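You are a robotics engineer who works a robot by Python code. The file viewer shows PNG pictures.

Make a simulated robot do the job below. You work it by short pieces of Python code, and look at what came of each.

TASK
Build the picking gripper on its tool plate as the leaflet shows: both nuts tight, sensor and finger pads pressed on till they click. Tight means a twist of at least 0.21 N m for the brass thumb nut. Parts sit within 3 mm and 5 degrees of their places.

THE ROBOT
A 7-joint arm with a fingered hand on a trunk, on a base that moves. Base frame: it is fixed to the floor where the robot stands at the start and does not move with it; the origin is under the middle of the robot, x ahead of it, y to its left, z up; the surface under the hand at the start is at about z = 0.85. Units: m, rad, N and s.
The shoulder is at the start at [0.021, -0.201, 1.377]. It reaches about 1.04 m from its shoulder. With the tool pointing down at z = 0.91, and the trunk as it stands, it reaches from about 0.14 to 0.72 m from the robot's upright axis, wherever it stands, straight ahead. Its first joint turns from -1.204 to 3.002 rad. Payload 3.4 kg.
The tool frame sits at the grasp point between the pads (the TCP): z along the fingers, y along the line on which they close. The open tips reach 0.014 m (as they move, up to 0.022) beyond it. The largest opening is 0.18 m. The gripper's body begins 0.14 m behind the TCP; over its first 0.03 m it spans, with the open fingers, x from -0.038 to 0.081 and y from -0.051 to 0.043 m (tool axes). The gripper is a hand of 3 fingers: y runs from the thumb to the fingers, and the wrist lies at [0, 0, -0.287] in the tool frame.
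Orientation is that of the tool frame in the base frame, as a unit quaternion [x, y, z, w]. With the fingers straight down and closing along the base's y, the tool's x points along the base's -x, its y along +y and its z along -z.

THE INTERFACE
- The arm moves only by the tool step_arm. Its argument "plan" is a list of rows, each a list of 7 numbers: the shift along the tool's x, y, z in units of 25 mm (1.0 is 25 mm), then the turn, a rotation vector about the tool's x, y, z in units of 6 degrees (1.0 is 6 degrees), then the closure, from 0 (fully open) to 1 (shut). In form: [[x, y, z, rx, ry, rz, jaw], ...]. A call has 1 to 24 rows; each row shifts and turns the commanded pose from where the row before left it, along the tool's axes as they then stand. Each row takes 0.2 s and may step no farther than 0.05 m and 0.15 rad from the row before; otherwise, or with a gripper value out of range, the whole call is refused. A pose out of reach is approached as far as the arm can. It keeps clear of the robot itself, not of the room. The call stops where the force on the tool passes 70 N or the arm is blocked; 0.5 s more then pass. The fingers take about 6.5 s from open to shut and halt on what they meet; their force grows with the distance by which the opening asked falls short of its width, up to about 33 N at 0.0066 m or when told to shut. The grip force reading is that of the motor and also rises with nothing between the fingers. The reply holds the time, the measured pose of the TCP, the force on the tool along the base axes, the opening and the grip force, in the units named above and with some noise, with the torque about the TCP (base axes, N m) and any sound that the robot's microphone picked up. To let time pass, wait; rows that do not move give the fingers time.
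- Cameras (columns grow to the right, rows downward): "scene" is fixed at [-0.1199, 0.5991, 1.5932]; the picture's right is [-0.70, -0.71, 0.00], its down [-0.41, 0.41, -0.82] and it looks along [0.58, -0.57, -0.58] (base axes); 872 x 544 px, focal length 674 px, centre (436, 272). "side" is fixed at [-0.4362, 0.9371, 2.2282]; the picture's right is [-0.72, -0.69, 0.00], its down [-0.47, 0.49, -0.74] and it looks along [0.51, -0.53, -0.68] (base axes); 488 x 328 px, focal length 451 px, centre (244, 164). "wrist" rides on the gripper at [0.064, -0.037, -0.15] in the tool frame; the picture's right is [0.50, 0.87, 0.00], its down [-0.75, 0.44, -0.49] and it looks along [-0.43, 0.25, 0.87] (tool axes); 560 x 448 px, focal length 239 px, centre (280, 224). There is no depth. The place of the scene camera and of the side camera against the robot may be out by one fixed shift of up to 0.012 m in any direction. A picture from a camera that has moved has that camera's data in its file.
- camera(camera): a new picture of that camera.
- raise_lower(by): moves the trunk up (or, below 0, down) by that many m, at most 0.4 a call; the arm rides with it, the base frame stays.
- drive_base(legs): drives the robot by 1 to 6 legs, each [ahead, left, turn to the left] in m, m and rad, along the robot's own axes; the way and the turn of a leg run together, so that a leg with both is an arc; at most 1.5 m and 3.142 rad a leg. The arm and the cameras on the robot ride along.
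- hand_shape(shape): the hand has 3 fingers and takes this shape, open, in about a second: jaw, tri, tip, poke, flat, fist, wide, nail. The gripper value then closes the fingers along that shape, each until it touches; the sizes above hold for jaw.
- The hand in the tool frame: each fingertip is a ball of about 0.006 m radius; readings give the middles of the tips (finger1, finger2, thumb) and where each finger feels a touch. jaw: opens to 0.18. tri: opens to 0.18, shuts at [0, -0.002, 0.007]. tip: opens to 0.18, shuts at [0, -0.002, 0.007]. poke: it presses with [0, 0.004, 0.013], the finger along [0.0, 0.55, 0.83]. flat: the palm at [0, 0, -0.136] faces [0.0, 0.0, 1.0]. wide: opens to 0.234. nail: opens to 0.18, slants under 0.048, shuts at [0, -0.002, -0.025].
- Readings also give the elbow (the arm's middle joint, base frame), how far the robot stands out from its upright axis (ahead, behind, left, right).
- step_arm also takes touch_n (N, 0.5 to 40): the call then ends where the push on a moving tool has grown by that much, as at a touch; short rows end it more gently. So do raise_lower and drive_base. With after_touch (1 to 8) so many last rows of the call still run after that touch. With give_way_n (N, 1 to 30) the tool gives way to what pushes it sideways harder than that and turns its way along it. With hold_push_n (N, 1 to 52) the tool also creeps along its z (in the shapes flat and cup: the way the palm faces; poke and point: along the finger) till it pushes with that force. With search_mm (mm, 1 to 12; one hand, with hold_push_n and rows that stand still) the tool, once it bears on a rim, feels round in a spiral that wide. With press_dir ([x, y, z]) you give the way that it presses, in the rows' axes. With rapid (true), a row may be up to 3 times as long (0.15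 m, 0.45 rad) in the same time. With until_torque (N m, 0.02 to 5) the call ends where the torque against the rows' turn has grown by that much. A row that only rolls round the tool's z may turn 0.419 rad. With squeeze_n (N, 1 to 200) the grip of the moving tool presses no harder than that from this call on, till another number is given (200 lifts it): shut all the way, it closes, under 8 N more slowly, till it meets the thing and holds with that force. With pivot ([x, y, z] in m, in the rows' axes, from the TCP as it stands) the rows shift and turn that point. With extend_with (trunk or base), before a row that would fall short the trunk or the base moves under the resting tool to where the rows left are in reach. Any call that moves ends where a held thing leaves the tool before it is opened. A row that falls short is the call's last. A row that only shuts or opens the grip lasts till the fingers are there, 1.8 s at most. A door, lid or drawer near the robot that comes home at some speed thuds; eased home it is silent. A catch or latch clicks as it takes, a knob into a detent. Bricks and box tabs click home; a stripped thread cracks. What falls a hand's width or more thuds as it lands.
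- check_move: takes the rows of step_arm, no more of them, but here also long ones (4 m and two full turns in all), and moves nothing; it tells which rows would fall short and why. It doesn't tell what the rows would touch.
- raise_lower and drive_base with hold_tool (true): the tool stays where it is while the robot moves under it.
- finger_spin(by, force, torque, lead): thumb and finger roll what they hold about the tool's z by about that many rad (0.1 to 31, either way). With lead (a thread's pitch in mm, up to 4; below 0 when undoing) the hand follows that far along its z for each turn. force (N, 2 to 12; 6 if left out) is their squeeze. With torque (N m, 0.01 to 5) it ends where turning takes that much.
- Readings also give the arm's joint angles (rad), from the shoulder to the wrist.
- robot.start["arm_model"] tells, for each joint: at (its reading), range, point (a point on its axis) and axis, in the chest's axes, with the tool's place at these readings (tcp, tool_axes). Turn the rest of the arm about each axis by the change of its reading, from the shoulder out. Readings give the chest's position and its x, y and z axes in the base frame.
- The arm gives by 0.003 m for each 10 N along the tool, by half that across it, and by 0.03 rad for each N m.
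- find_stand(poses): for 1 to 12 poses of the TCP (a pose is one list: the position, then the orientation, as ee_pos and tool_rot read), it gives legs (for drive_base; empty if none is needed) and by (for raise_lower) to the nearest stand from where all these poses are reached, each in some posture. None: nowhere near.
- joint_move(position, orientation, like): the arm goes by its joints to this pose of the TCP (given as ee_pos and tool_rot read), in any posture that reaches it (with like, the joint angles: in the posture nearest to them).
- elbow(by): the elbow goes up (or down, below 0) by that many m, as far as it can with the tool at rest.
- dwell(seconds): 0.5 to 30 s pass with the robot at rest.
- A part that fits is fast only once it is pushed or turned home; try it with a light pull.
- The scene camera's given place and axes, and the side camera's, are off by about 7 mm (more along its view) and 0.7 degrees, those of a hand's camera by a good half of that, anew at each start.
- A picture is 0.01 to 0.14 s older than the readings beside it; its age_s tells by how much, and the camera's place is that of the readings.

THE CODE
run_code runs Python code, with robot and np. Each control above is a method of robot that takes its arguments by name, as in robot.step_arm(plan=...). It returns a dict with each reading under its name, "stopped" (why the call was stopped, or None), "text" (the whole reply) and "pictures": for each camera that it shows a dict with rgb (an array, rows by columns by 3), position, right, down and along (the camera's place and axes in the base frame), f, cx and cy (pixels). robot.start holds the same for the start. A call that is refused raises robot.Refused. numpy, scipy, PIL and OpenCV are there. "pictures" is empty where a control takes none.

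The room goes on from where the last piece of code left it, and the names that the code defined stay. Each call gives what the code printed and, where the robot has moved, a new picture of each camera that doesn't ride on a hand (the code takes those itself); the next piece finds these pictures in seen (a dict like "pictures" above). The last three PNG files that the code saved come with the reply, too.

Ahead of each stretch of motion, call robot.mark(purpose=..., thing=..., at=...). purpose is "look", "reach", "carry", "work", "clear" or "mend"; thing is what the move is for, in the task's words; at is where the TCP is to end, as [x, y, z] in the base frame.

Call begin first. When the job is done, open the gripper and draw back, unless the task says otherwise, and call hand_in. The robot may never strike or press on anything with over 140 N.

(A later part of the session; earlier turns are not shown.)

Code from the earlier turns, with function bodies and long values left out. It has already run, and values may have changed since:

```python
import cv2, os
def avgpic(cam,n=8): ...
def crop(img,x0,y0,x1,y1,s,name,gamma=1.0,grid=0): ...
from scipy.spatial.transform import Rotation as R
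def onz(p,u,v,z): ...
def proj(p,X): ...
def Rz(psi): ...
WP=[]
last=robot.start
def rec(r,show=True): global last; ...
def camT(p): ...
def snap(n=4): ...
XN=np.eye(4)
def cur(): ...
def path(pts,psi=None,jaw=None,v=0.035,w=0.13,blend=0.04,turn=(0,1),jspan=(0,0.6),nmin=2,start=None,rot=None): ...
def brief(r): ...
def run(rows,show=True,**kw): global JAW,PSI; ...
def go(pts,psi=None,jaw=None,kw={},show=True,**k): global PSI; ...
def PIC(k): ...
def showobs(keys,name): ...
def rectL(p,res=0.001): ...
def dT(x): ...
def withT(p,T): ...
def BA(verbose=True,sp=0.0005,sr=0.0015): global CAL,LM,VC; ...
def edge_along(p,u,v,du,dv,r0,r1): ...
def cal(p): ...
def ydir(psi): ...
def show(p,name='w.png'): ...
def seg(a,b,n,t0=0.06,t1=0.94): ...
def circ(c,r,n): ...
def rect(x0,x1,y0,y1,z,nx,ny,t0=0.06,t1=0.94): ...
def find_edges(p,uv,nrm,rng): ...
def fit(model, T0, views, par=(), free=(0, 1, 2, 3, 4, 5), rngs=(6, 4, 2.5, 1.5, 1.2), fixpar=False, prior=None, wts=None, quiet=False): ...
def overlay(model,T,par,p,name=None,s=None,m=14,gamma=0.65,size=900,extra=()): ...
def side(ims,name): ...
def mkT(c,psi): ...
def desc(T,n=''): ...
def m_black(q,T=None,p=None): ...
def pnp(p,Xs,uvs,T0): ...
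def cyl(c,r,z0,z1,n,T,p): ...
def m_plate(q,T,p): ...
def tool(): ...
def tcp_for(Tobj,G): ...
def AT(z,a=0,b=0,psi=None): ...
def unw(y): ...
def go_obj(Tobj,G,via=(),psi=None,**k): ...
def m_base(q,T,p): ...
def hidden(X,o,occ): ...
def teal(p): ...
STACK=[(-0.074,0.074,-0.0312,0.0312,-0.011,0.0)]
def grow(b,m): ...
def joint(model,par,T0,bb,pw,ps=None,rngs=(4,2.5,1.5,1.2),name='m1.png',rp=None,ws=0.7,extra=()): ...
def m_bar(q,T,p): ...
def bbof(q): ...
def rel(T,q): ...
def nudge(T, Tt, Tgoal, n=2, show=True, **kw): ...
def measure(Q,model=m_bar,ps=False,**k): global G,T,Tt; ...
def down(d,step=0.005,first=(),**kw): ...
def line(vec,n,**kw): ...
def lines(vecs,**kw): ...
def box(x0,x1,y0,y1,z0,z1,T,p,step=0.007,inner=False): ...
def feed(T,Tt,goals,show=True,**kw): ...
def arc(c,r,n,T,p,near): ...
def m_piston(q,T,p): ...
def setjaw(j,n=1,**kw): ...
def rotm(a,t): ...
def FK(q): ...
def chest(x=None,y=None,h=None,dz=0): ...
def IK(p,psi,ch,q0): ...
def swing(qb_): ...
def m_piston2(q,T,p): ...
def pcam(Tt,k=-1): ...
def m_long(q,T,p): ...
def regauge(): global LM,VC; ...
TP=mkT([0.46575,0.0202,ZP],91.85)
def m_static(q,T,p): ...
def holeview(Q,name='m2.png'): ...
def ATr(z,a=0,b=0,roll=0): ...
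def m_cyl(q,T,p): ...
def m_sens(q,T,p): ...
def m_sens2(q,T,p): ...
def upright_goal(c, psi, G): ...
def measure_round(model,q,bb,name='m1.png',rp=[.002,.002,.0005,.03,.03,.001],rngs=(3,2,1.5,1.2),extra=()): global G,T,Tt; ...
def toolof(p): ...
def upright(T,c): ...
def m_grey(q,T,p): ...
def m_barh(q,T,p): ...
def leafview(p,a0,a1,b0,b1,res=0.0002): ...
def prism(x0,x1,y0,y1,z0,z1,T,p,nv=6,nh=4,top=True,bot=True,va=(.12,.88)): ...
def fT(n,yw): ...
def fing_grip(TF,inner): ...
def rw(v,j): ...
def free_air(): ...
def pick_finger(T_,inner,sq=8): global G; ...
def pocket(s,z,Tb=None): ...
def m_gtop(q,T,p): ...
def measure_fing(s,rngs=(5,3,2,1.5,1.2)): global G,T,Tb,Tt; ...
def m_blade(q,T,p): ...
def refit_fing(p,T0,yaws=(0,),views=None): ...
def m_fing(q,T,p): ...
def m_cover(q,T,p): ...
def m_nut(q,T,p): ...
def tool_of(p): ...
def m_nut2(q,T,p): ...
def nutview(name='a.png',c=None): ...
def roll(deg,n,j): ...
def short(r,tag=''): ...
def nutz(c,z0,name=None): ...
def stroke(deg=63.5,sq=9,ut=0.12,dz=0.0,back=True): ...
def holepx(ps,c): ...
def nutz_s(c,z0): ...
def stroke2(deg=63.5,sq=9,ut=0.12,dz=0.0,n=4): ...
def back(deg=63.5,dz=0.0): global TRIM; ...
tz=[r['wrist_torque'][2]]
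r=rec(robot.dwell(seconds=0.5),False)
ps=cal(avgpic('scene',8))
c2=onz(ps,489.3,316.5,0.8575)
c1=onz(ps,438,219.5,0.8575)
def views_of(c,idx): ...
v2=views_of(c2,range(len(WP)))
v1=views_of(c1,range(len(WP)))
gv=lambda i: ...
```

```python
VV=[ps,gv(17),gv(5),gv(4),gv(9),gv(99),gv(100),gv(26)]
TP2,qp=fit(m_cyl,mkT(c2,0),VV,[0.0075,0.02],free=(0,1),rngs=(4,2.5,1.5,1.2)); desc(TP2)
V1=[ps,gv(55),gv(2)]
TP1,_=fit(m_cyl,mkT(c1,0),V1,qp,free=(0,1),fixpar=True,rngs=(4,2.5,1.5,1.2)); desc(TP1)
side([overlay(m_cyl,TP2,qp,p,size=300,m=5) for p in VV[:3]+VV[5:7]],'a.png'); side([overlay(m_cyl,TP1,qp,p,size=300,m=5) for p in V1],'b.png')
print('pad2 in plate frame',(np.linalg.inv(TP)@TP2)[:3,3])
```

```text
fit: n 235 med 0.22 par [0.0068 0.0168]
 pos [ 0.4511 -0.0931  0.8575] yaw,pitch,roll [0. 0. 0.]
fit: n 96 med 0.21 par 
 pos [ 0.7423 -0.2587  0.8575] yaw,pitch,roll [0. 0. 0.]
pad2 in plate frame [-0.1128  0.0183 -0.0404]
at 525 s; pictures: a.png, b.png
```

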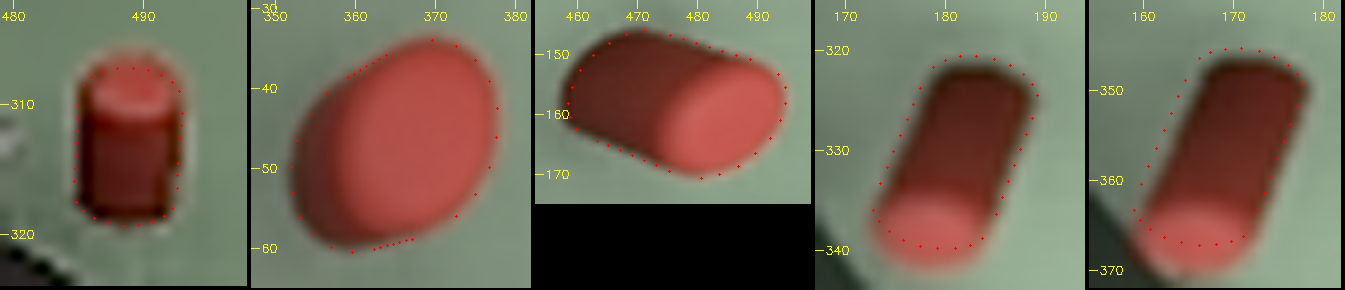

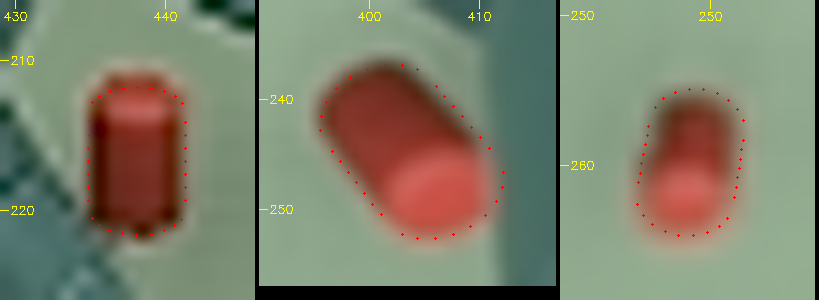

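```python
for i,p in enumerate(WP):
    if 'r' in p and 'fingertips' in p['r'] and p['r']['opening']<0.021: print(i,p['r']['opening'],p['r']['fingertips'],p['r']['grasp_force'])
def inplane(p,u,v,ang,off):
    Tt=tool_of(p); C=np.linalg.inv(Tt)@camT(p)
    d=(np.array(p['right'])*(u-p['cx'])/p['f']+np.array(p['down'])*(v-p['cy'])/p['f']+np.array(p['along'])); d=Tt[:3,:3].T@d; o=C[:3,3]
    e=np.array([np.cos(ang),np.sin(ang),0]); n=np.array([-e[1],e[0],0]); n*=np.sign(n@o)
    s=(off-o@n)/(d@n); X=o+s*d; return round(X@e,4),round(X[2],4)
p=gv(99)
print('f1 distal',inplane(p,361,176.5,np.radians(30),0.008),'knuckle',inplane(p,440,207,np.radians(30),0.008),'thumb knuckle',inplane(p,111,204,np.radians(-90),0.008))
p=cal(avgpic('wrist',3)); show(p); crop(ps['rgb'],405,90,525,290,6,'a.png',0.7,10)
```

```text
22 0.0074 [[0.0085, 0.0042, 0.0072], [-0.0105, 0.0046, 0.0082], [-0.0001, -0.0093, 0.0071]] 6.5
23 0.0077 [[0.0074, 0.0056, 0.0064], [-0.0095, 0.006, 0.007], [0.0005, -0.0085, 0.0064]] 10.4
24 0.008 [[0.0074, 0.0056, 0.0064], [-0.0095, 0.006, 0.007], [0.0001, -0.0087, 0.0057]] 10.0
25 0.0073 [[0.0074, 0.0056, 0.0064], [-0.0089, 0.0059, 0.0084], [-0.0007, -0.009, 0.0069]] 10.5
42 0.0167 [[0.0113, 0.0083, 0.0066], [-0.01, 0.0059, 0.0071], [0.0001, -0.0106, 0.0047]] 22.7
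43 0.017 [[0.0105, 0.0071, 0.0075], [-0.01, 0.0064, 0.0065], [0.0001, -0.0106, 0.0047]] 22.1
44 0.0168 [[0.0107, 0.008, 0.0059], [-0.01, 0.0064, 0.0065], [0.0001, -0.0111, 0.0056]] 22.2
57 0.014 [[0.0046, 0.0059, 0.0062], [-0.0049, 0.0034, -0.001], [0.0008, -0.0098, 0.0074]] 7.8
60 0.0064 [[0.0103, 0.0062, 0.0085], [-0.0098, 0.0059, 0.0068], [-0.0002, -0.009, 0.0085]] 5.7
61 0.0076 [[0.009, 0.005, 0.0068], [-0.0098, 0.0059, 0.0068], [-0.0003, -0.0088, 0.0064]] 8.3
62 0.0076 [[0.009, 0.005, 0.0068], [-0.0095, 0.0052, 0.007], [-0.0002, -0.009, 0.0074]] 8.2
63 0.0077 [[0.0103, 0.0058, 0.0068], [-0.0102, 0.0055, 0.0055], [-0.0002, -0.009, 0.0074]] 8.2
64 0.0077 [[0.0103, 0.0058, 0.0068], [-0.0102, 0.0055, 0.0055], [-0.0002, -0.009, 0.0074]] 8.1
68 0.0093 [[0.0074, 0.0051, 0.0058], [-0.0069, 0.0061, 0.007], [0.0, -0.0099, 0.0071]] 5.0
69 0.0087 [[0.0099, 0.0041, 0.007], [-0.0062, 0.0038, 0.0066], [-0.0003, -0.0083, 0.0054]] 8.1
70 0.0088 [[0.0096, 0.0044, 0.0059], [-0.0062, 0.0038, 0.0066], [-0.0002, -0.0087, 0.0062]] 8.0
71 0.0092 [[0.0096, 0.0044, 0.0059], [-0.0062, 0.0038, 0.0066], [0.0, -0.0077, 0.0062]] 8.6
72 0.0098 [[0.0096, 0.0044, 0.0059], [-0.0057, 0.0029, 0.0065], [0.0, -0.0077, 0.0062]] 7.8
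73 0.0183 [[0.0145, 0.0085, 0.0067], [-0.0139, 0.0077, 0.0083], [-0.0003, -0.0158, 0.0076]] 0.1
f1 distal (np.float64(0.0521), np.float64(-0.0321)) knuckle (np.float64(0.0638), np.float64(-0.08)) thumb knuckle (np.float64(0.0664), np.float64(-0.0808))
at 525 s; pictures: w.png, a.png
```

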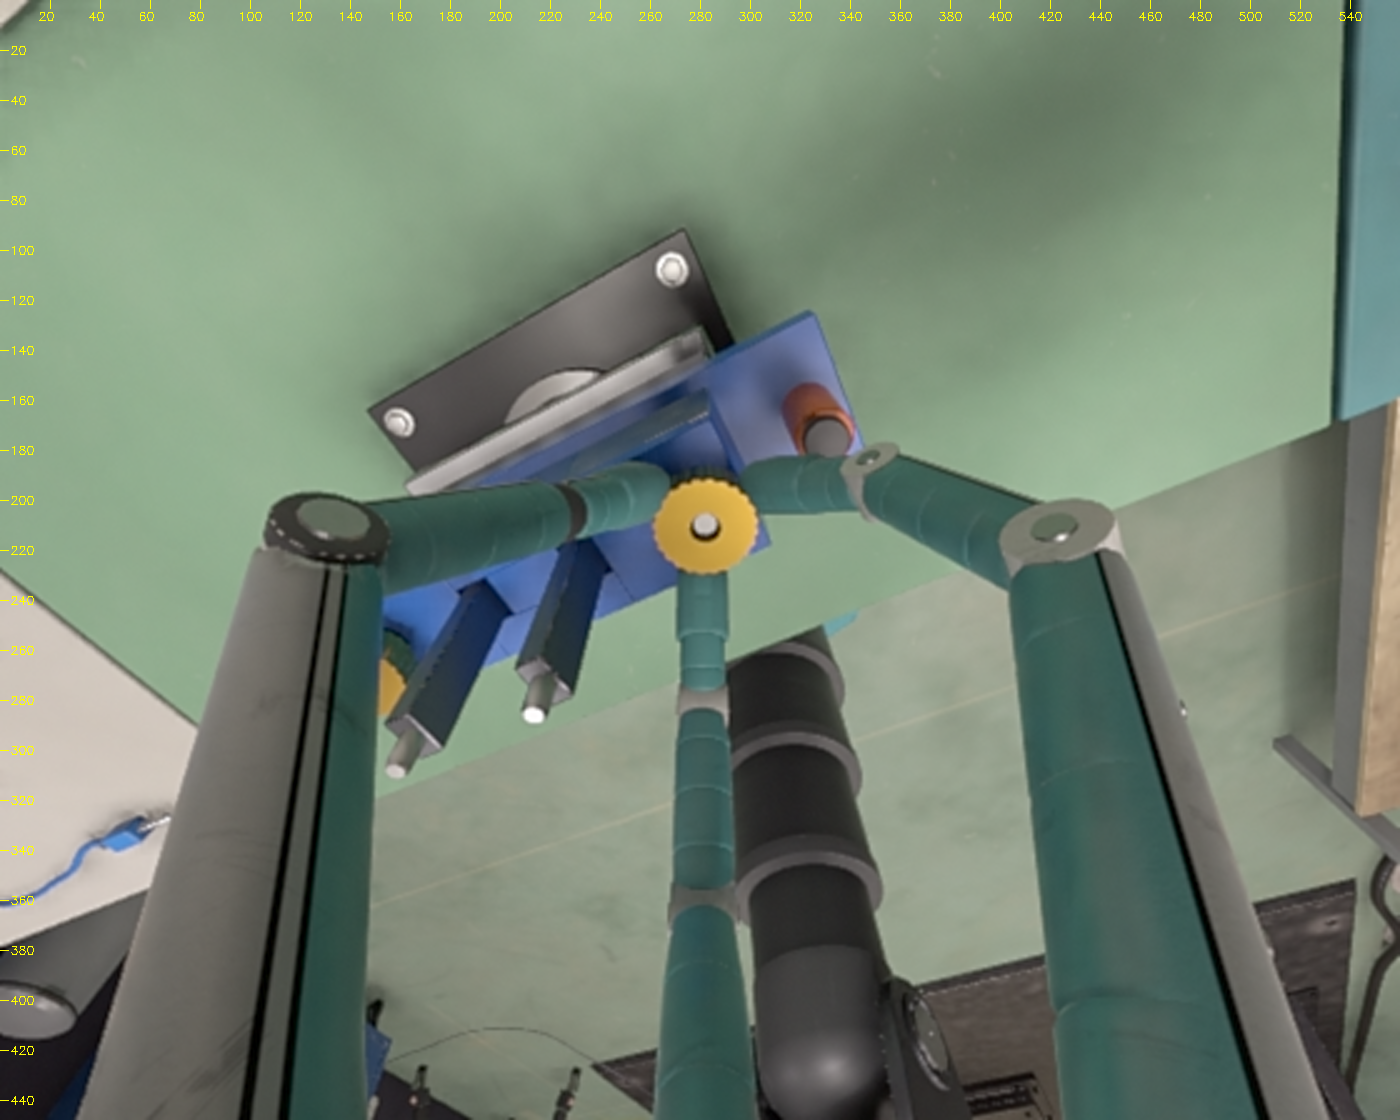

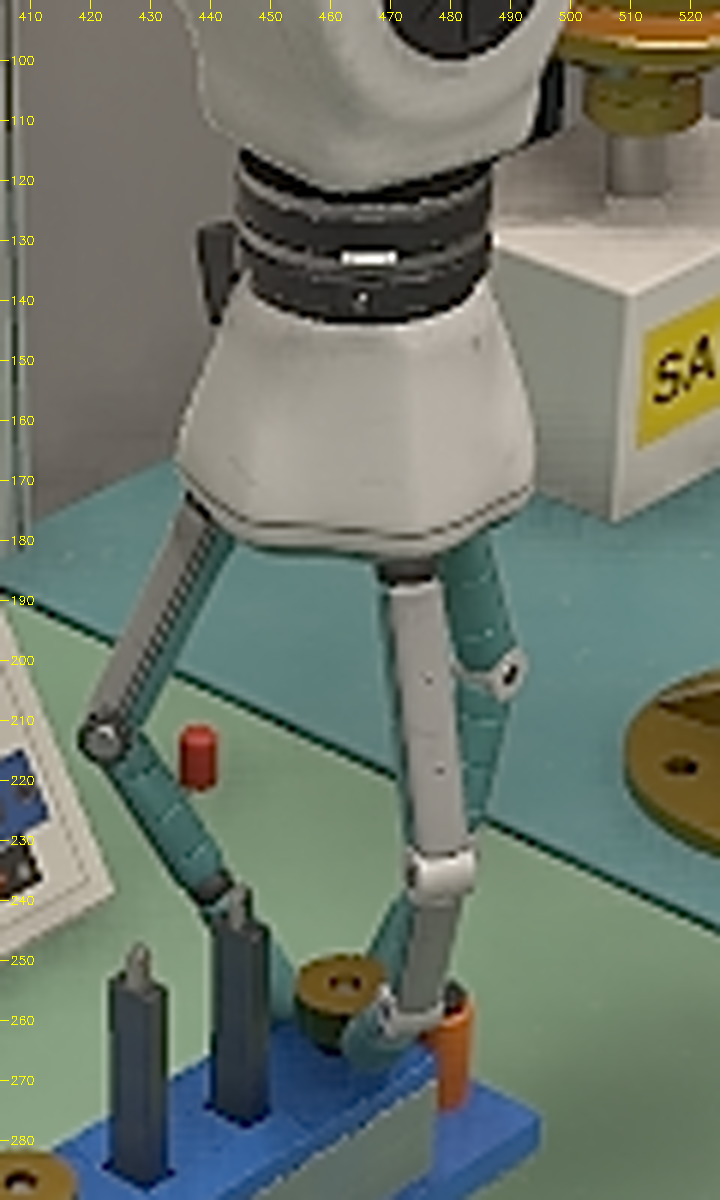

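```python
def hand_pts(rt):
    P=[]; s=(rt-0.0125)/(0.028-0.0125)
    for a in (-90,30,150):
        e=np.array([np.cos(np.radians(a)),np.sin(np.radians(a)),0]); z=np.array([0,0,1.])
        J=[(rt,0,0.0065),(0.039+s*0.013,-0.031,0.009),(0.056+s*0.009,-0.080,0.0105),(0.036,-0.147,0.011)]
        for (r0,z0,w0),(r1,z1,w1) in zip(J,J[1:]):
            for u in np.linspace(0,1,14): P.append([*((r0+u*(r1-r0))*e+(z0+u*(z1-z0))*z),w0+u*(w1-w0)])
    for a in np.radians(np.arange(0,360,15)):
        for rr in (0,0.02,0.045): P.append([rr*np.cos(a),rr*np.sin(a),-0.151,0.008])
    P.append([0.068,-0.039,-0.165,0.02])
    return np.array(P)
OBS=[(-0.0846,0.0846,-0.0647,0.0647,-0.0404,-0.027)]+list(STACK)+[(-0.1085,-0.0895,-0.009,0.010,0.05,0.088),(-0.074,-0.046,-0.014,0.014,0.09,0.109),(0.046,0.074,-0.014,0.014,0.09,0.109),(-0.022,-0.015,-0.007,0.008,0.09,0.159),(0.015,0.022,-0.007,0.008,0.09,0.159)]
def clear(t,q,rt,obs=None,extra=None):
    P=hand_pts(rt)
    if extra is not None: P=np.vstack([P,extra])
    X=q.apply(P[:,:3])+t; Xl=(X-TP[:3,3])@TP[:3,:3]; out=[]
    for b in (obs or OBS):
        lo,hi=np.array(b[::2]),np.array(b[1::2]); out.append((np.linalg.norm(np.maximum(0,np.maximum(lo-Xl,Xl-hi)),axis=1)-P[:,3]).min())
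    return np.array(out)
def leanR(psi,tilt,dirn):
    a=np.radians(dirn); return R.from_rotvec(np.radians(tilt)*np.array([-np.sin(a),np.cos(a),0]))*Rz(psi)
g2=TP2[:3,3]+[0,0,0.0115]
for tilt in (0,5,8,12):
    for dirn in (250,270,290):
        print(tilt,dirn,[(psi,int(1000*clear(g2,leanR(psi,tilt,dirn),0.0125).min()),int(clear(g2,leanR(psi,tilt,dirn),0.0125).argmin())) for psi in range(70,135,10)])
        if tilt==0: break
```

```text
0 250 [(70, -10, 3), (80, -6, 1), (90, -1, 1), (100, -2, 3), (110, -4, 3), (120, -7, 3), (130, -10, 3)]
5 250 [(70, -9, 3), (80, -2, 1), (90, 0, 3), (100, -4, 3), (110, -6, 3), (120, -10, 3), (130, -10, 3)]
5 270 [(70, -10, 3), (80, -3, 3), (90, 1, 1), (100, -2, 3), (110, -4, 3), (120, -8, 3), (130, -10, 3)]
5 290 [(70, -10, 4), (80, -5, 3), (90, 1, 1), (100, 0, 3), (110, -2, 3), (120, -6, 3), (130, -10, 3)]
8 250 [(70, -8, 3), (80, 0, 1), (90, 2, 3), (100, -5, 3), (110, -8, 3), (120, -10, 3), (130, -10, 3)]
8 270 [(70, -10, 3), (80, -3, 3), (90, 3, 1), (100, -2, 3), (110, -5, 3), (120, -8, 3), (130, -10, 3)]
8 290 [(70, -10, 4), (80, -6, 3), (90, 1, 3), (100, 1, 3), (110, -1, 3), (120, -5, 3), (130, -10, 3)]
12 250 [(70, -7, 3), (80, 1, 3), (90, 5, 1), (100, -2, 3), (110, -10, 3), (120, -10, 3), (130, -10, 3)]
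12 270 [(70, -10, 3), (80, -3, 3), (90, 4, 3), (100, 0, 3), (110, -5, 3), (120, -8, 3), (130, -10, 3)]
12 290 [(70, -10, 3), (80, -8, 3), (90, 0, 3), (100, 4, 3), (110, 0, 3), (120, -3, 3), (130, -8, 3)]
at 525 s; pictures: none, as the robot has not moved
```

```python
for tilt in (12,16,20,25,30,35,40):
    res=[]
    for dirn in range(200,320,5):
        for psi in range(30,150,3):
            q=leanR(psi,tilt,dirn); c=clear(g2,q,0.0125); c2_=clear(g2,q,0.021)
            res.append((round(1000*min(c.min(),c2_.min()),1),dirn,psi,int(c.argmin()),round(1000*c.min(),1)))
    res.sort(reverse=True); print(tilt,[tuple(float(x) for x in a) for a in res[:4]])
```

```text
12 [(6.8, 315.0, 108.0, 3.0, 6.8), (6.1, 315.0, 111.0, 3.0, 6.1), (5.9, 310.0, 108.0, 3.0, 5.9), (5.9, 310.0, 105.0, 3.0, 5.9)]
16 [(7.5, 315.0, 117.0, 3.0, 7.5), (7.3, 310.0, 114.0, 3.0, 7.3), (6.8, 315.0, 114.0, 3.0, 6.8), (6.8, 305.0, 111.0, 3.0, 6.8)]
20 [(7.9, 285.0, 105.0, 3.0, 7.9), (7.8, 310.0, 120.0, 3.0, 7.8), (7.6, 315.0, 123.0, 3.0, 7.6), (7.4, 305.0, 117.0, 3.0, 7.4)]
25 [(9.2, 280.0, 108.0, 3.0, 9.2), (9.1, 285.0, 108.0, 3.0, 9.1), (8.9, 280.0, 105.0, 3.0, 9.7), (8.7, 275.0, 105.0, 3.0, 10.8)]
30 [(11.1, 280.0, 111.0, 3.0, 12.0), (10.8, 275.0, 111.0, 3.0, 10.9), (10.7, 285.0, 114.0, 3.0, 10.7), (10.6, 280.0, 108.0, 3.0, 10.8)]
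35 [(13.5, 285.0, 117.0, 3.0, 13.5), (12.7, 280.0, 114.0, 3.0, 14.7), (12.4, 290.0, 120.0, 3.0, 12.5), (12.3, 275.0, 114.0, 3.0, 13.7)]
40 [(14.3, 280.0, 117.0, 0.0, 16.8), (13.9, 280.0, 114.0, 0.0, 16.4), (13.8, 285.0, 117.0, 3.0, 16.1), (13.8, 285.0, 114.0, 3.0, 13.8)]
at 525 s; pictures: none, as the robot has not moved
```

```python
for tilt in (6,8,10,12,15):
    res=[]
    for dirn in range(270,390,5):
        for psi in range(85,140,2):
            q=leanR(psi,tilt,dirn); c=clear(g2,q,0.0125); c2_=clear(g2,q,0.021)
            res.append((round(1000*min(c.min(),c2_.min()),1),dirn,psi,int(c.argmin()),round(1000*c2_.min(),1)))
    res.sort(reverse=True); print(tilt,[tuple(float(x) for x in a) for a in res[:4]])
p=gv(43); show(p)
```

```text
6 [(4.3, 345.0, 105.0, 6.0, 4.3), (4.3, 340.0, 105.0, 3.0, 4.6), (4.2, 335.0, 103.0, 3.0, 4.2), (4.1, 345.0, 107.0, 3.0, 4.4)]
8 [(5.8, 335.0, 107.0, 6.0, 5.8), (5.5, 335.0, 109.0, 3.0, 5.9), (5.5, 330.0, 107.0, 3.0, 5.9), (5.4, 325.0, 105.0, 3.0, 5.4)]
10 [(7.0, 330.0, 109.0, 3.0, 7.0), (6.7, 330.0, 111.0, 3.0, 7.5), (6.6, 335.0, 113.0, 6.0, 6.6), (6.6, 325.0, 109.0, 3.0, 7.1)]
12 [(7.7, 335.0, 117.0, 6.0, 7.7), (7.7, 330.0, 115.0, 3.0, 9.1), (7.6, 335.0, 115.0, 6.0, 7.6), (7.5, 325.0, 113.0, 3.0, 8.6)]
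15 [(8.2, 330.0, 121.0, 3.0, 8.3), (8.1, 325.0, 119.0, 3.0, 9.5), (8.0, 320.0, 117.0, 3.0, 10.5), (7.5, 335.0, 121.0, 3.0, 7.8)]
at 525 s; pictures: w.png
```

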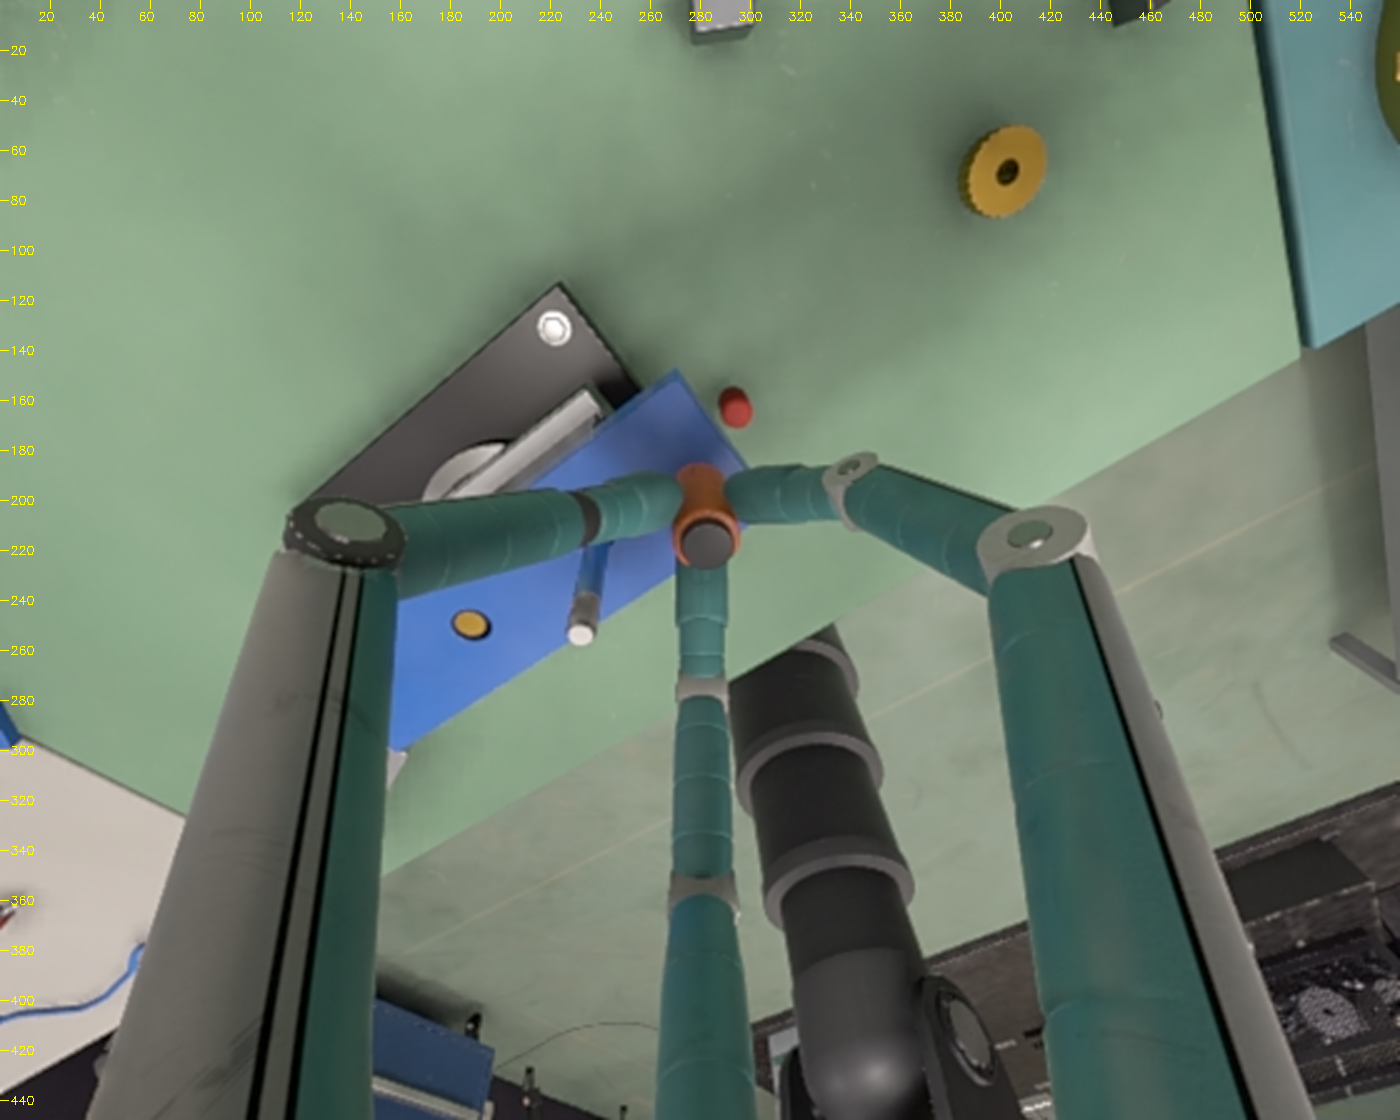

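```python
print('closed f1 distal',inplane(p,340,186.5,np.radians(30),0.008),'knuckle',inplane(p,411.5,213.5,np.radians(30),0.008),'thumb',inplane(p,140,209,np.radians(-90),0.008))
qg=leanR(113,12,325); g2=TP2[:3,3]+[0,0,0.0108]
u=np.array([np.cos(np.radians(89)),np.sin(np.radians(89)),0])
pre=g2-0.035*u+[0,0,0.006]
p0,q0=cur()
wps=[[p0[0],p0[1],1.04],[0.455,-0.175,1.035],[pre[0]-0.001,-0.175,0.882],pre]
rows=path(wps,psi=113,jaw=0.815,rot=qg,v=0.02,blend=[0.02,0.06,0.035],turn=(0.2,0.7),jspan=(0,1))
def replay(rows,p0,q0):
    out=[]; p,q=p0.copy(),q0
    for r_ in rows:
        p=p+q.apply(np.array(r_[:3])*0.025); q=q*R.from_rotvec(np.radians(6)*np.array(r_[3:6])); out.append((p.copy(),q))
    return out
for pp,qq in replay(rows,p0,q0):
    c=clear(pp,qq,0.0225); print(pp.round(3),round(1000*c.min(),1),c.argmin())
for s in np.linspace(0,1,6): c=clear(pre+s*(g2-pre),qg,0.0225); print('in',round(1000*c.min(),1),c.argmin())
print(len(rows)); print(robot.check_move(plan=rows[:24])['text'])
```

```text
closed f1 distal (np.float64(0.0408), np.float64(-0.0314)) knuckle (np.float64(0.056), np.float64(-0.077)) thumb (np.float64(0.0592), np.float64(-0.0771))
[ 0.468 -0.038  1.005] -1.7 6
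[ 0.468 -0.038  1.018] 5.7 6
[ 0.467 -0.045  1.036] 22.9 6
[ 0.465 -0.064  1.039] 25.6 6
[ 0.463 -0.084  1.038] 29.5 6
[ 0.462 -0.104  1.038] 42.2 6
[ 0.46  -0.124  1.036] 48.9 5
[ 0.458 -0.143  1.032] 56.2 5
[ 0.456 -0.159  1.021] 62.9 5
[ 0.454 -0.17   1.004] 66.6 5
[ 0.453 -0.175  0.985] 66.2 5
[ 0.452 -0.175  0.965] 65.1 5
[ 0.452 -0.175  0.945] 60.2 3
[ 0.451 -0.175  0.925] 55.5 3
[ 0.45  -0.174  0.905] 52.7 3
[ 0.45  -0.165  0.888] 43.8 3
[ 0.45  -0.148  0.878] 29.0 3
[ 0.45  -0.135  0.875] 20.0 3
[ 0.451 -0.128  0.874] 16.8 3
in 16.8 3
in 14.7 3
in 13.1 3
in 12.0 3
in 12.6 3
in 7.6 0
19
every row is in reach
fingertips at the last pose, as now bent (base frame): [[0.446, -0.145, 0.867], [0.436, -0.117, 0.872], [0.464, -0.121, 0.868]]
at 525 s; pictures: scene, side
```

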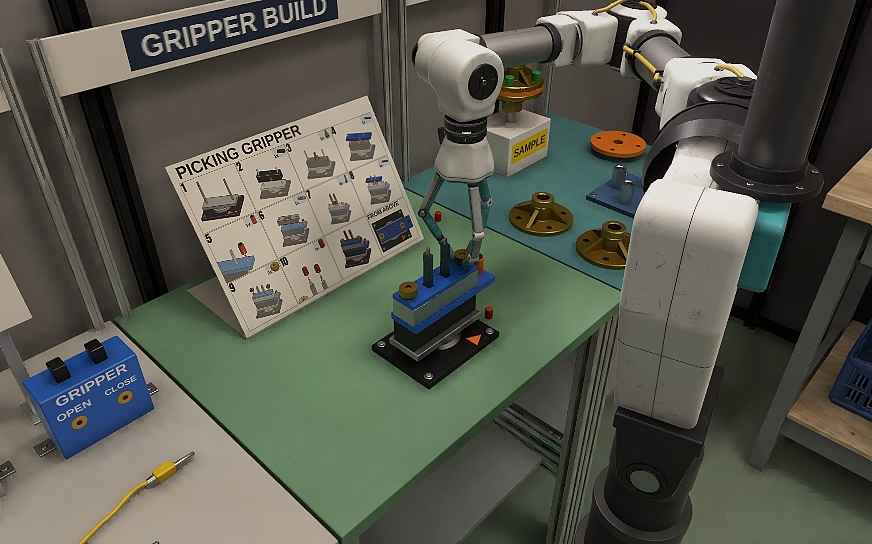

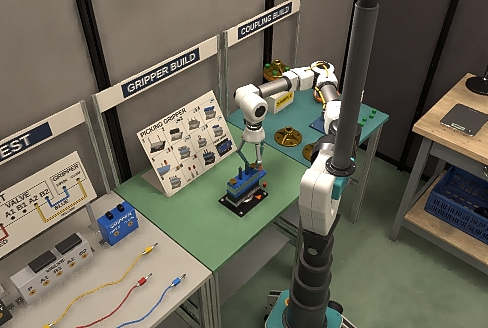

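```python
robot.mark(purpose='clear',thing='brass thumb nut',at=[0.468,-0.04,1.035])
r=setjaw(0.80,1,show=False); short(r)
DZ=0.007*(qg.apply([0,0,1])+[0,0,1]); print(DZ)
robot.mark(purpose='reach',thing='finger pad',at=[float(a) for a in g2-DZ])
p0,q0=cur()
wps=[[p0[0],p0[1],1.042],[0.455,-0.175,1.035],[pre[0],-0.175,0.883],pre-DZ]
if free_air():
    r=go(wps,psi=113,jaw=0.82,rot=qg,v=0.02,blend=[0.02,0.06,0.035],turn=(0.2,0.7),jspan=(0.25,1))
    p=cal(snap()); show(p)
```

```text
 t 526.6 yaw 124.6 [ 0.4682 -0.0378  0.9996] F [-0.4, -0.2, 0.3] Tz -0.01 op 0.0346 gf 0.1   []
[-0.0012  0.0008  0.0002]
clock: 530.9 | ee_pos: [0.4526, -0.1286, 0.8721] | contact_force: [0.0, 0.4, 0.2] | wrist_torque: [-0.04, 0.01, 0.01] | opening: 0.0319 | grasp_force: 0.1 | fingertips: [[0.0199, 0.0111, 0.0066], [-0.0195, 0.0106, 0.007], [-0.0006, -0.0229, 0.0067]] | joint angles: [1.377, 1.398, -1.705, 2.082, -1.571, 1.29, 0.543] | elbow: [0.342, -0.4641, 1.2477] | joints allow a turn about the tool's z of: [2.443, -3.491]
TCP [ 0.452  -0.1293  0.8731] yaw 112.68 z axis [-0.1675  0.1146 -0.9792]
WP 108 cam in tool [ 0.0642 -0.0361 -0.151 ] [-0.4659 -0.2688  1.0244]
at 531 s; pictures: scene, side, w.png
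```

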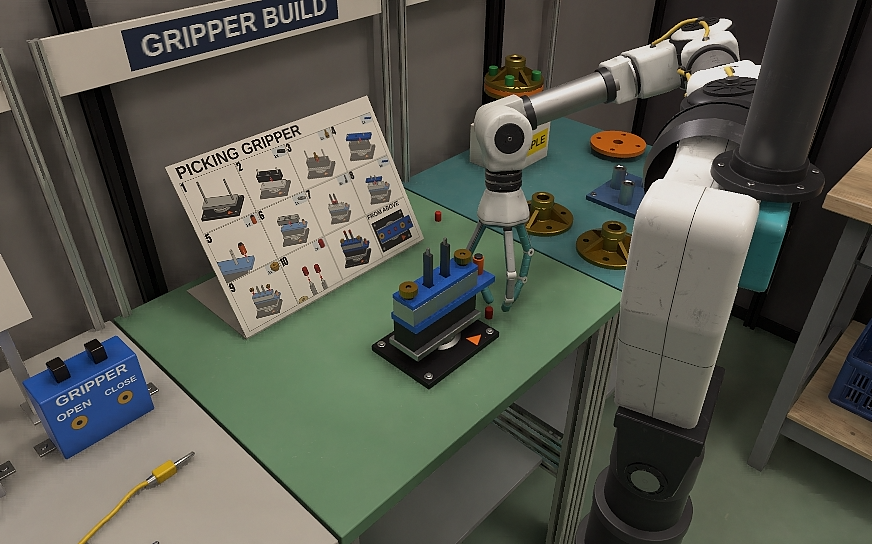

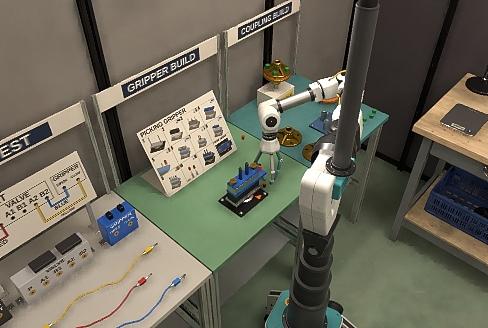

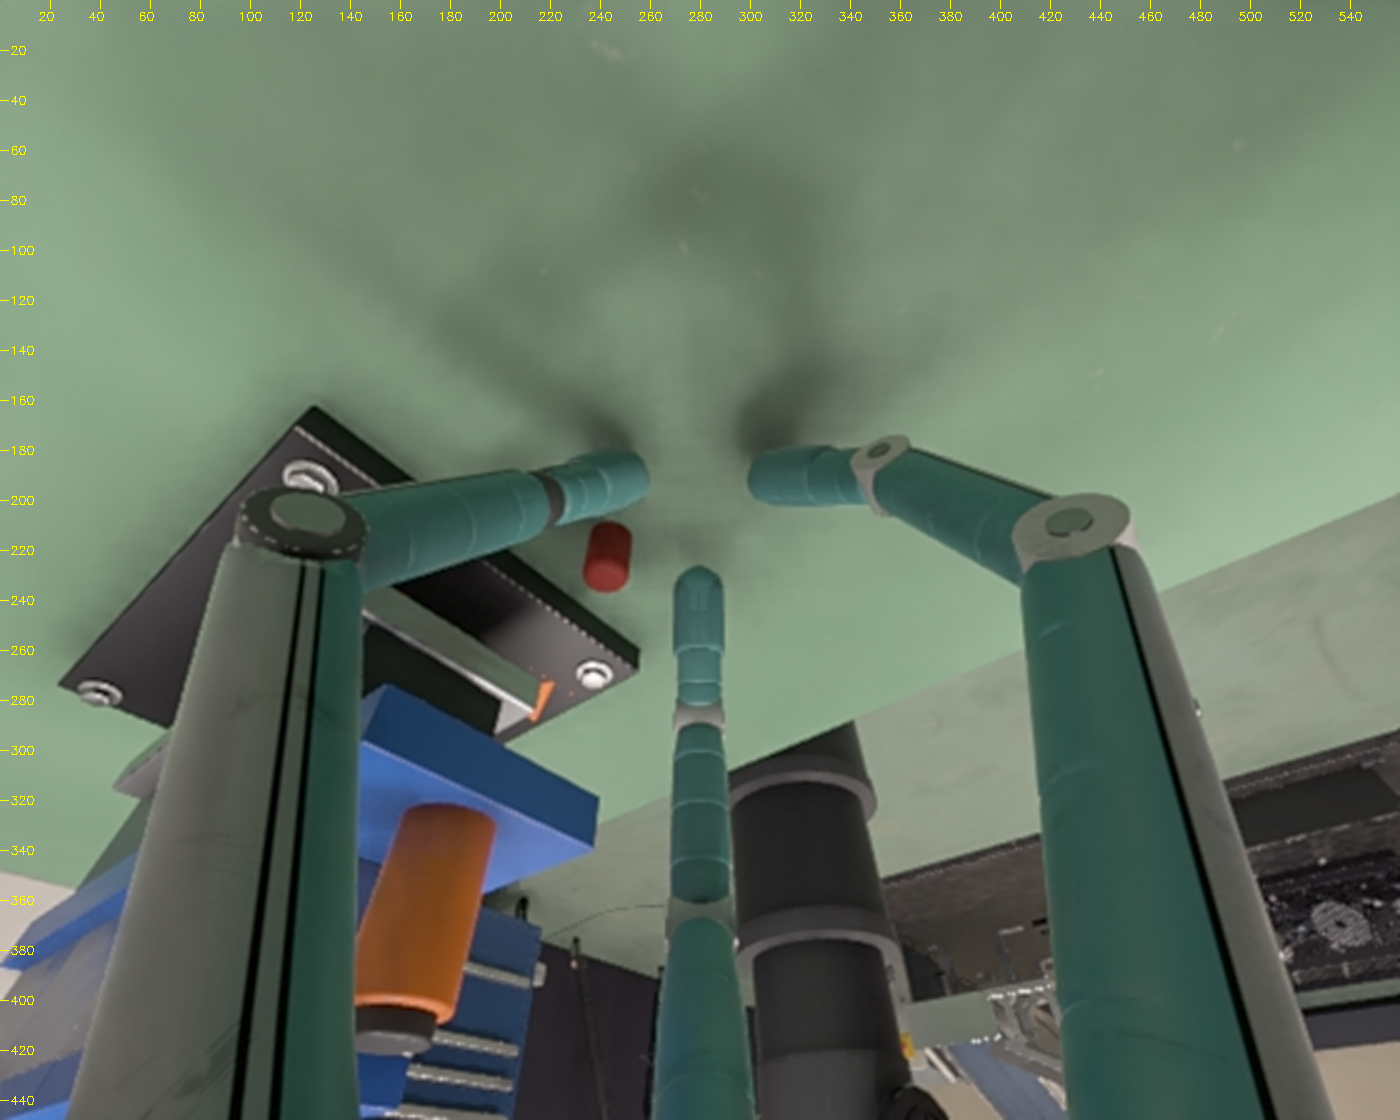

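```python
def dzv(Rm): return 0.007*(Rm[:,2]+np.array([0,0,1.]))
def cal(p):
    k='W' if p['f']<300 else 'S' if p['f']>600 else 'D'
    C=camT(p)@dT(CAL[k])
    if k=='W': C[:3,3]+=dzv((camT(p)@np.linalg.inv(XN))[:3,:3])
    return withT(p,C)
def toolT(r):
    T=np.eye(4); T[:3,:3]=R.from_quat(r['tool_rot']).as_matrix(); T[:3,3]=r['ee_pos']+dzv(T[:3,:3]); return T
def tool():
    p,q=cur(); T=np.eye(4); T[:3,:3]=q.as_matrix(); T[:3,3]=p+dzv(T[:3,:3]); return T
p=cal(WP[108])
Tp,qq=fit(m_cyl,TP2,[p],[0.0066,0.0185],free=(0,1),rngs=(4,2.5,1.5,1.2)); desc(Tp); Tt=tool_of(p); print(Tt[:3,3], toolT(last)[:3,3])
a=overlay(m_cyl,Tp,qq,p,size=500,m=25)
b=crop(p['rgb'],20,140,320,440,3,None,0.8,20)
M=np.array(sum([box(*bx,TP,p) for bx in OBS[:5]],[]))
for uu,vv in proj(p,M[:,:3]@TP[:3,:3].T+TP[:3,3]): cv2.circle(b,(int((uu-20)*3),int((vv-140)*3)),1,(255,0,0),-1)
for uu,vv in proj(p,hand_pts(0.0225)[:126,:3]@Tt[:3,:3].T+Tt[:3,3]):
    if abs(uu)<2000 and abs(vv)<2000: cv2.circle(b,(int((uu-20)*3),int((vv-140)*3)),2,(255,255,0),-1)
side([a,b],'a.png')
```

```text
fit: n 32 med 0.10 par [0.0067 0.0186]
 pos [ 0.4518 -0.0949  0.8575] yaw,pitch,roll [0. 0. 0.]
[ 0.4508 -0.1285  0.8733] [ 0.4514 -0.1278  0.8722]
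at 531 s; pictures: a.png
```

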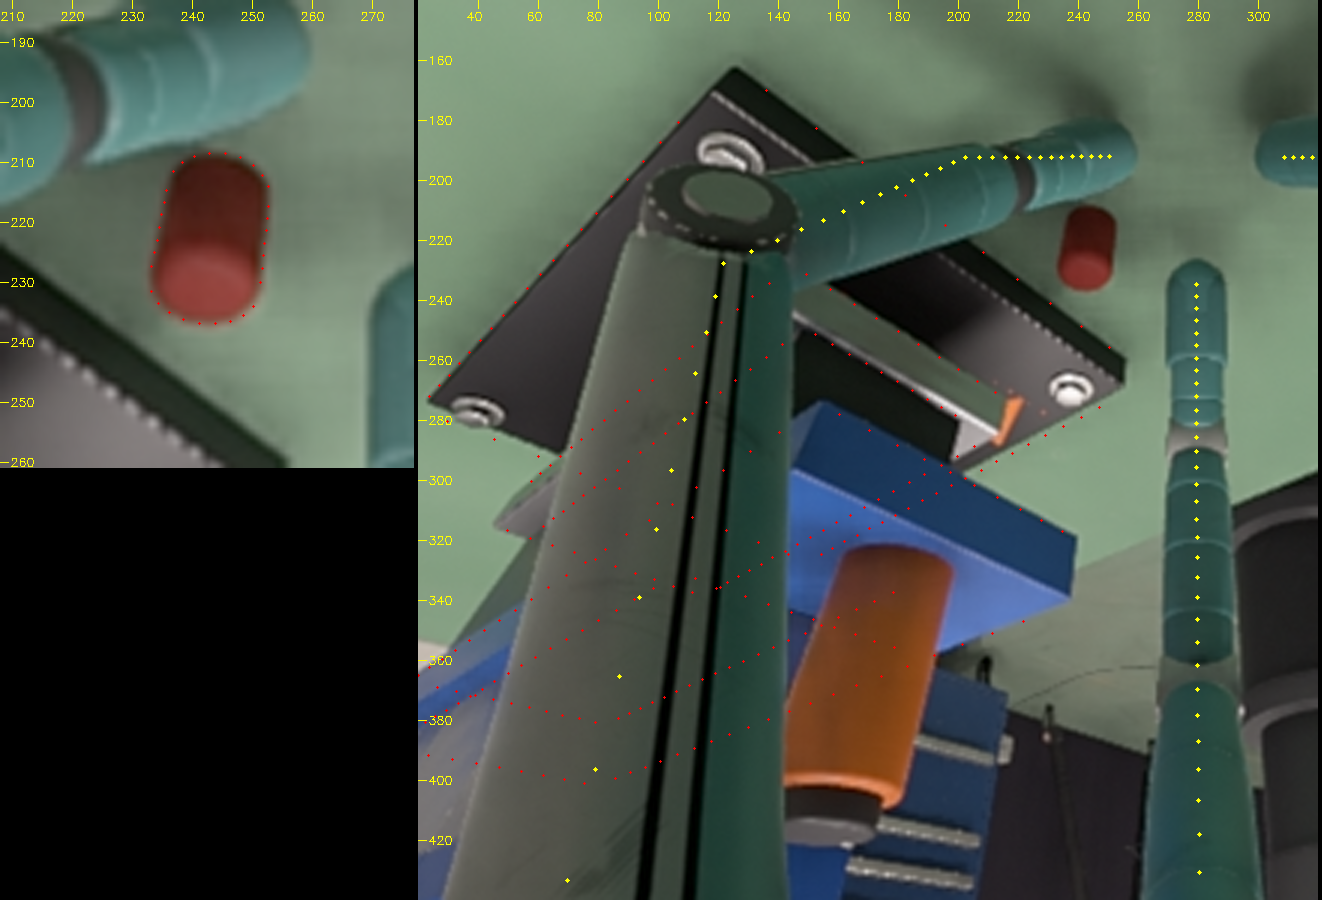

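```python
qp=np.array([0.0067,0.0186])
d=Tp[:3,3]-(Tt@[-0.0006,0,0,1])[:3]; d[2]=0.8687-0.8727; print(d)
r=lines([d*a for a in (0.1,0.15,0.15,0.15,0.15,0.14,0.1,0.06)],touch_n=3)
p=cal(snap()); Tp,_=fit(m_cyl,Tp,[p],qp,free=(0,1),fixpar=True,rngs=(4,2.5,1.5,1.2)); Tt=tool_of(p); print(Tt[:3,3],Tp[:3,3]-Tt[:3,3],free_air())
ps=cal(avgpic('scene',6))
side([overlay(m_cyl,Tp,qp,p,size=600,m=28),crop(ps['rgb'],462,280,517,335,11,None,0.7,10)],'a.png'); show(p)
```

```text
[ 0.0012  0.0331 -0.004 ]
clock: 532.9 | ee_pos: [0.4543, -0.0957, 0.8695] | contact_force: [-0.1, 0.5, 0.4] | wrist_torque: [-0.01, 0.03, 0.0] | opening: 0.0319 | grasp_force: 0.0 | fingertips: [[0.0199, 0.0111, 0.0066], [-0.0195, 0.0106, 0.007], [-0.0006, -0.0229, 0.0067]] | joint angles: [1.368, 1.309, -1.693, 2.075, -1.585, 1.288, 0.628] | elbow: [0.3683, -0.4435, 1.2406] | joints allow a turn about the tool's z of: [2.269, -3.491]
WP 109 cam in tool [ 0.0642 -0.0375 -0.1501] [-0.4658 -0.2687  1.0252]
fit: n 32 med 0.08 par 
[ 0.4526 -0.0941  0.8697] [-0.0003  0.001  -0.0122] True
at 533 s; pictures: scene, side, a.png, w.png
```

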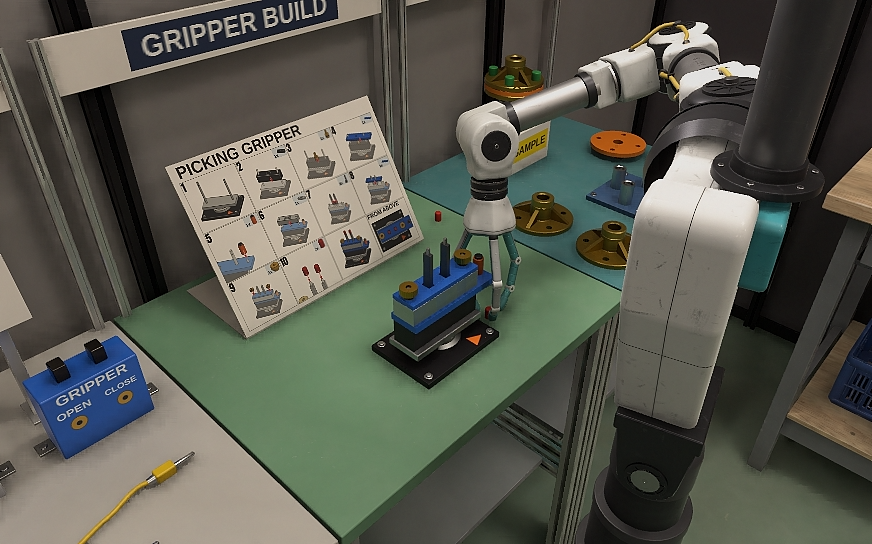

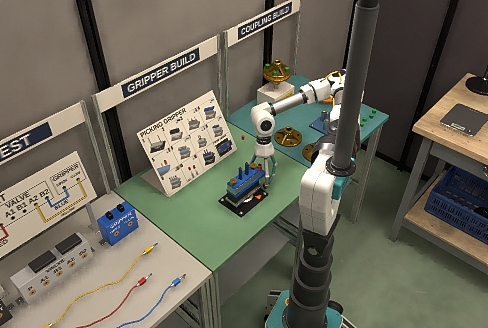

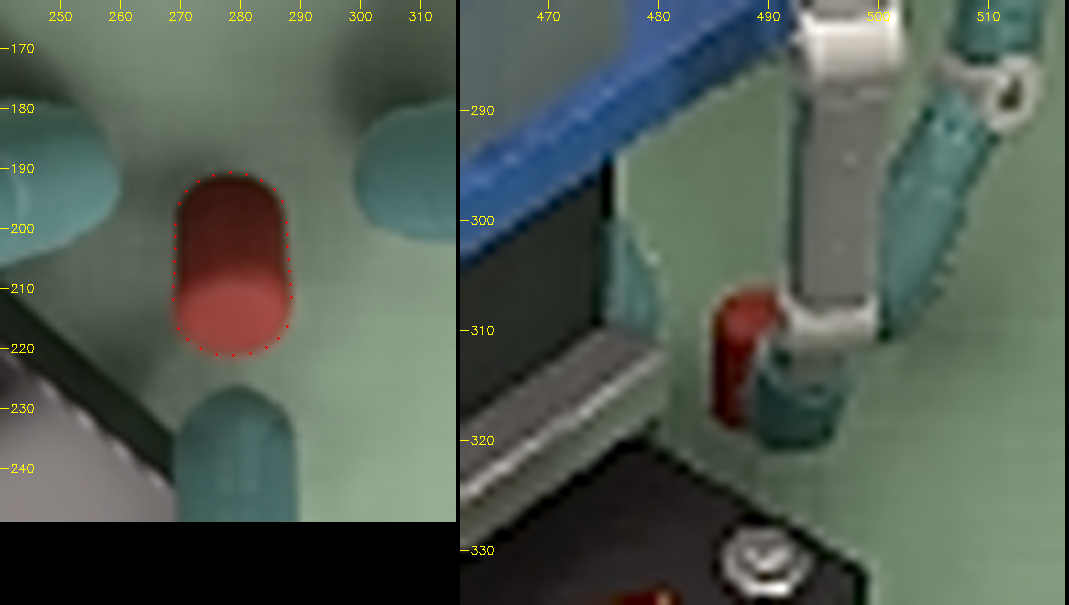

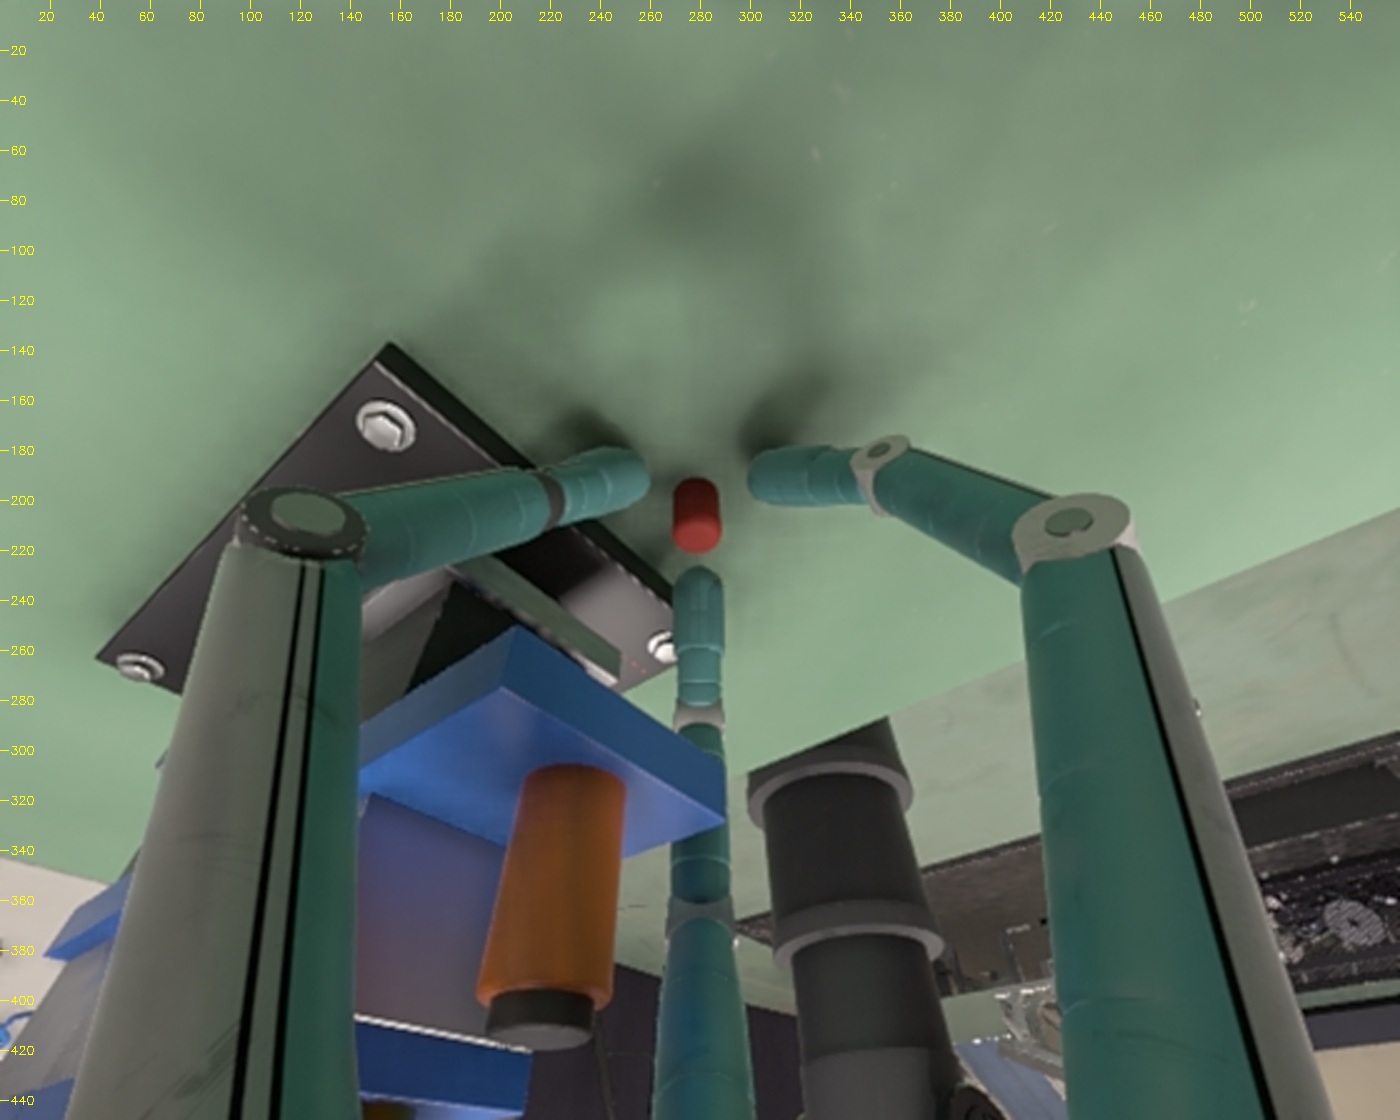

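```python
q=cur()[1]
r=run([[*map(float,q.inv().apply([0,0.0004,-0.0012])/0.025),0,0,0,0.88],[0,0,0,0,0,0,1.0],[0,0,0,0,0,0,1.0]],squeeze_n=14)
p=cal(snap()); ps=cal(avgpic('scene',6)); Tt=tool_of(p)
Tp,_=fit(m_cyl,Tp,[p],qp,free=(0,1,3,4),fixpar=True,rngs=(3,2.5,1.5,1.2),prior=[.002,.002,.1,.1]); desc(Tp); G=np.linalg.inv(Tt)@Tp; print(G)
side([overlay(m_cyl,Tp,qp,p,size=600,m=20),overlay(m_cyl,Tp,qp,ps,size=600,m=14)],'a.png')
```

```text
clock: 534.6 | ee_pos: [0.4542, -0.0953, 0.8688] | contact_force: [0.8, -0.1, 1.0] | mean force: [-0.06, -0.55, 0.1] | wrist_torque: [0.01, 0.02, -0.01] | opening: 0.0107 | grasp_force: 14.7 | fingertips: [[0.0092, 0.0037, 0.0066], [-0.0092, 0.0067, 0.0065], [-0.0005, -0.0092, 0.0061]] | touch: [[0.006, 0.0027, 0.0073], [-0.0052, 0.0052, 0.0068], [-0.0007, -0.0052, 0.0057]] | joint angles: [1.367, 1.307, -1.693, 2.073, -1.587, 1.286, 0.627] | elbow: [0.3683, -0.4435, 1.2406] | joints allow a turn about the tool's z of: [2.269, -3.491]
WP 110 cam in tool [ 0.0662 -0.0369 -0.1504] [-0.4661 -0.2719  1.0244]
fit: n 23 med 0.16 par 
 pos [ 0.4509 -0.0928  0.8575] yaw,pitch,roll [-0.22 -2.98  8.52]
[[ 0.3727 -0.9262 -0.0569 -0.001 ]
 [-0.9018 -0.376   0.213  -0.0005]
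 [-0.2187 -0.0281 -0.9754  0.0121]
 [ 0.      0.      0.      1.    ]]
at 535 s; pictures: scene, side, a.png
```

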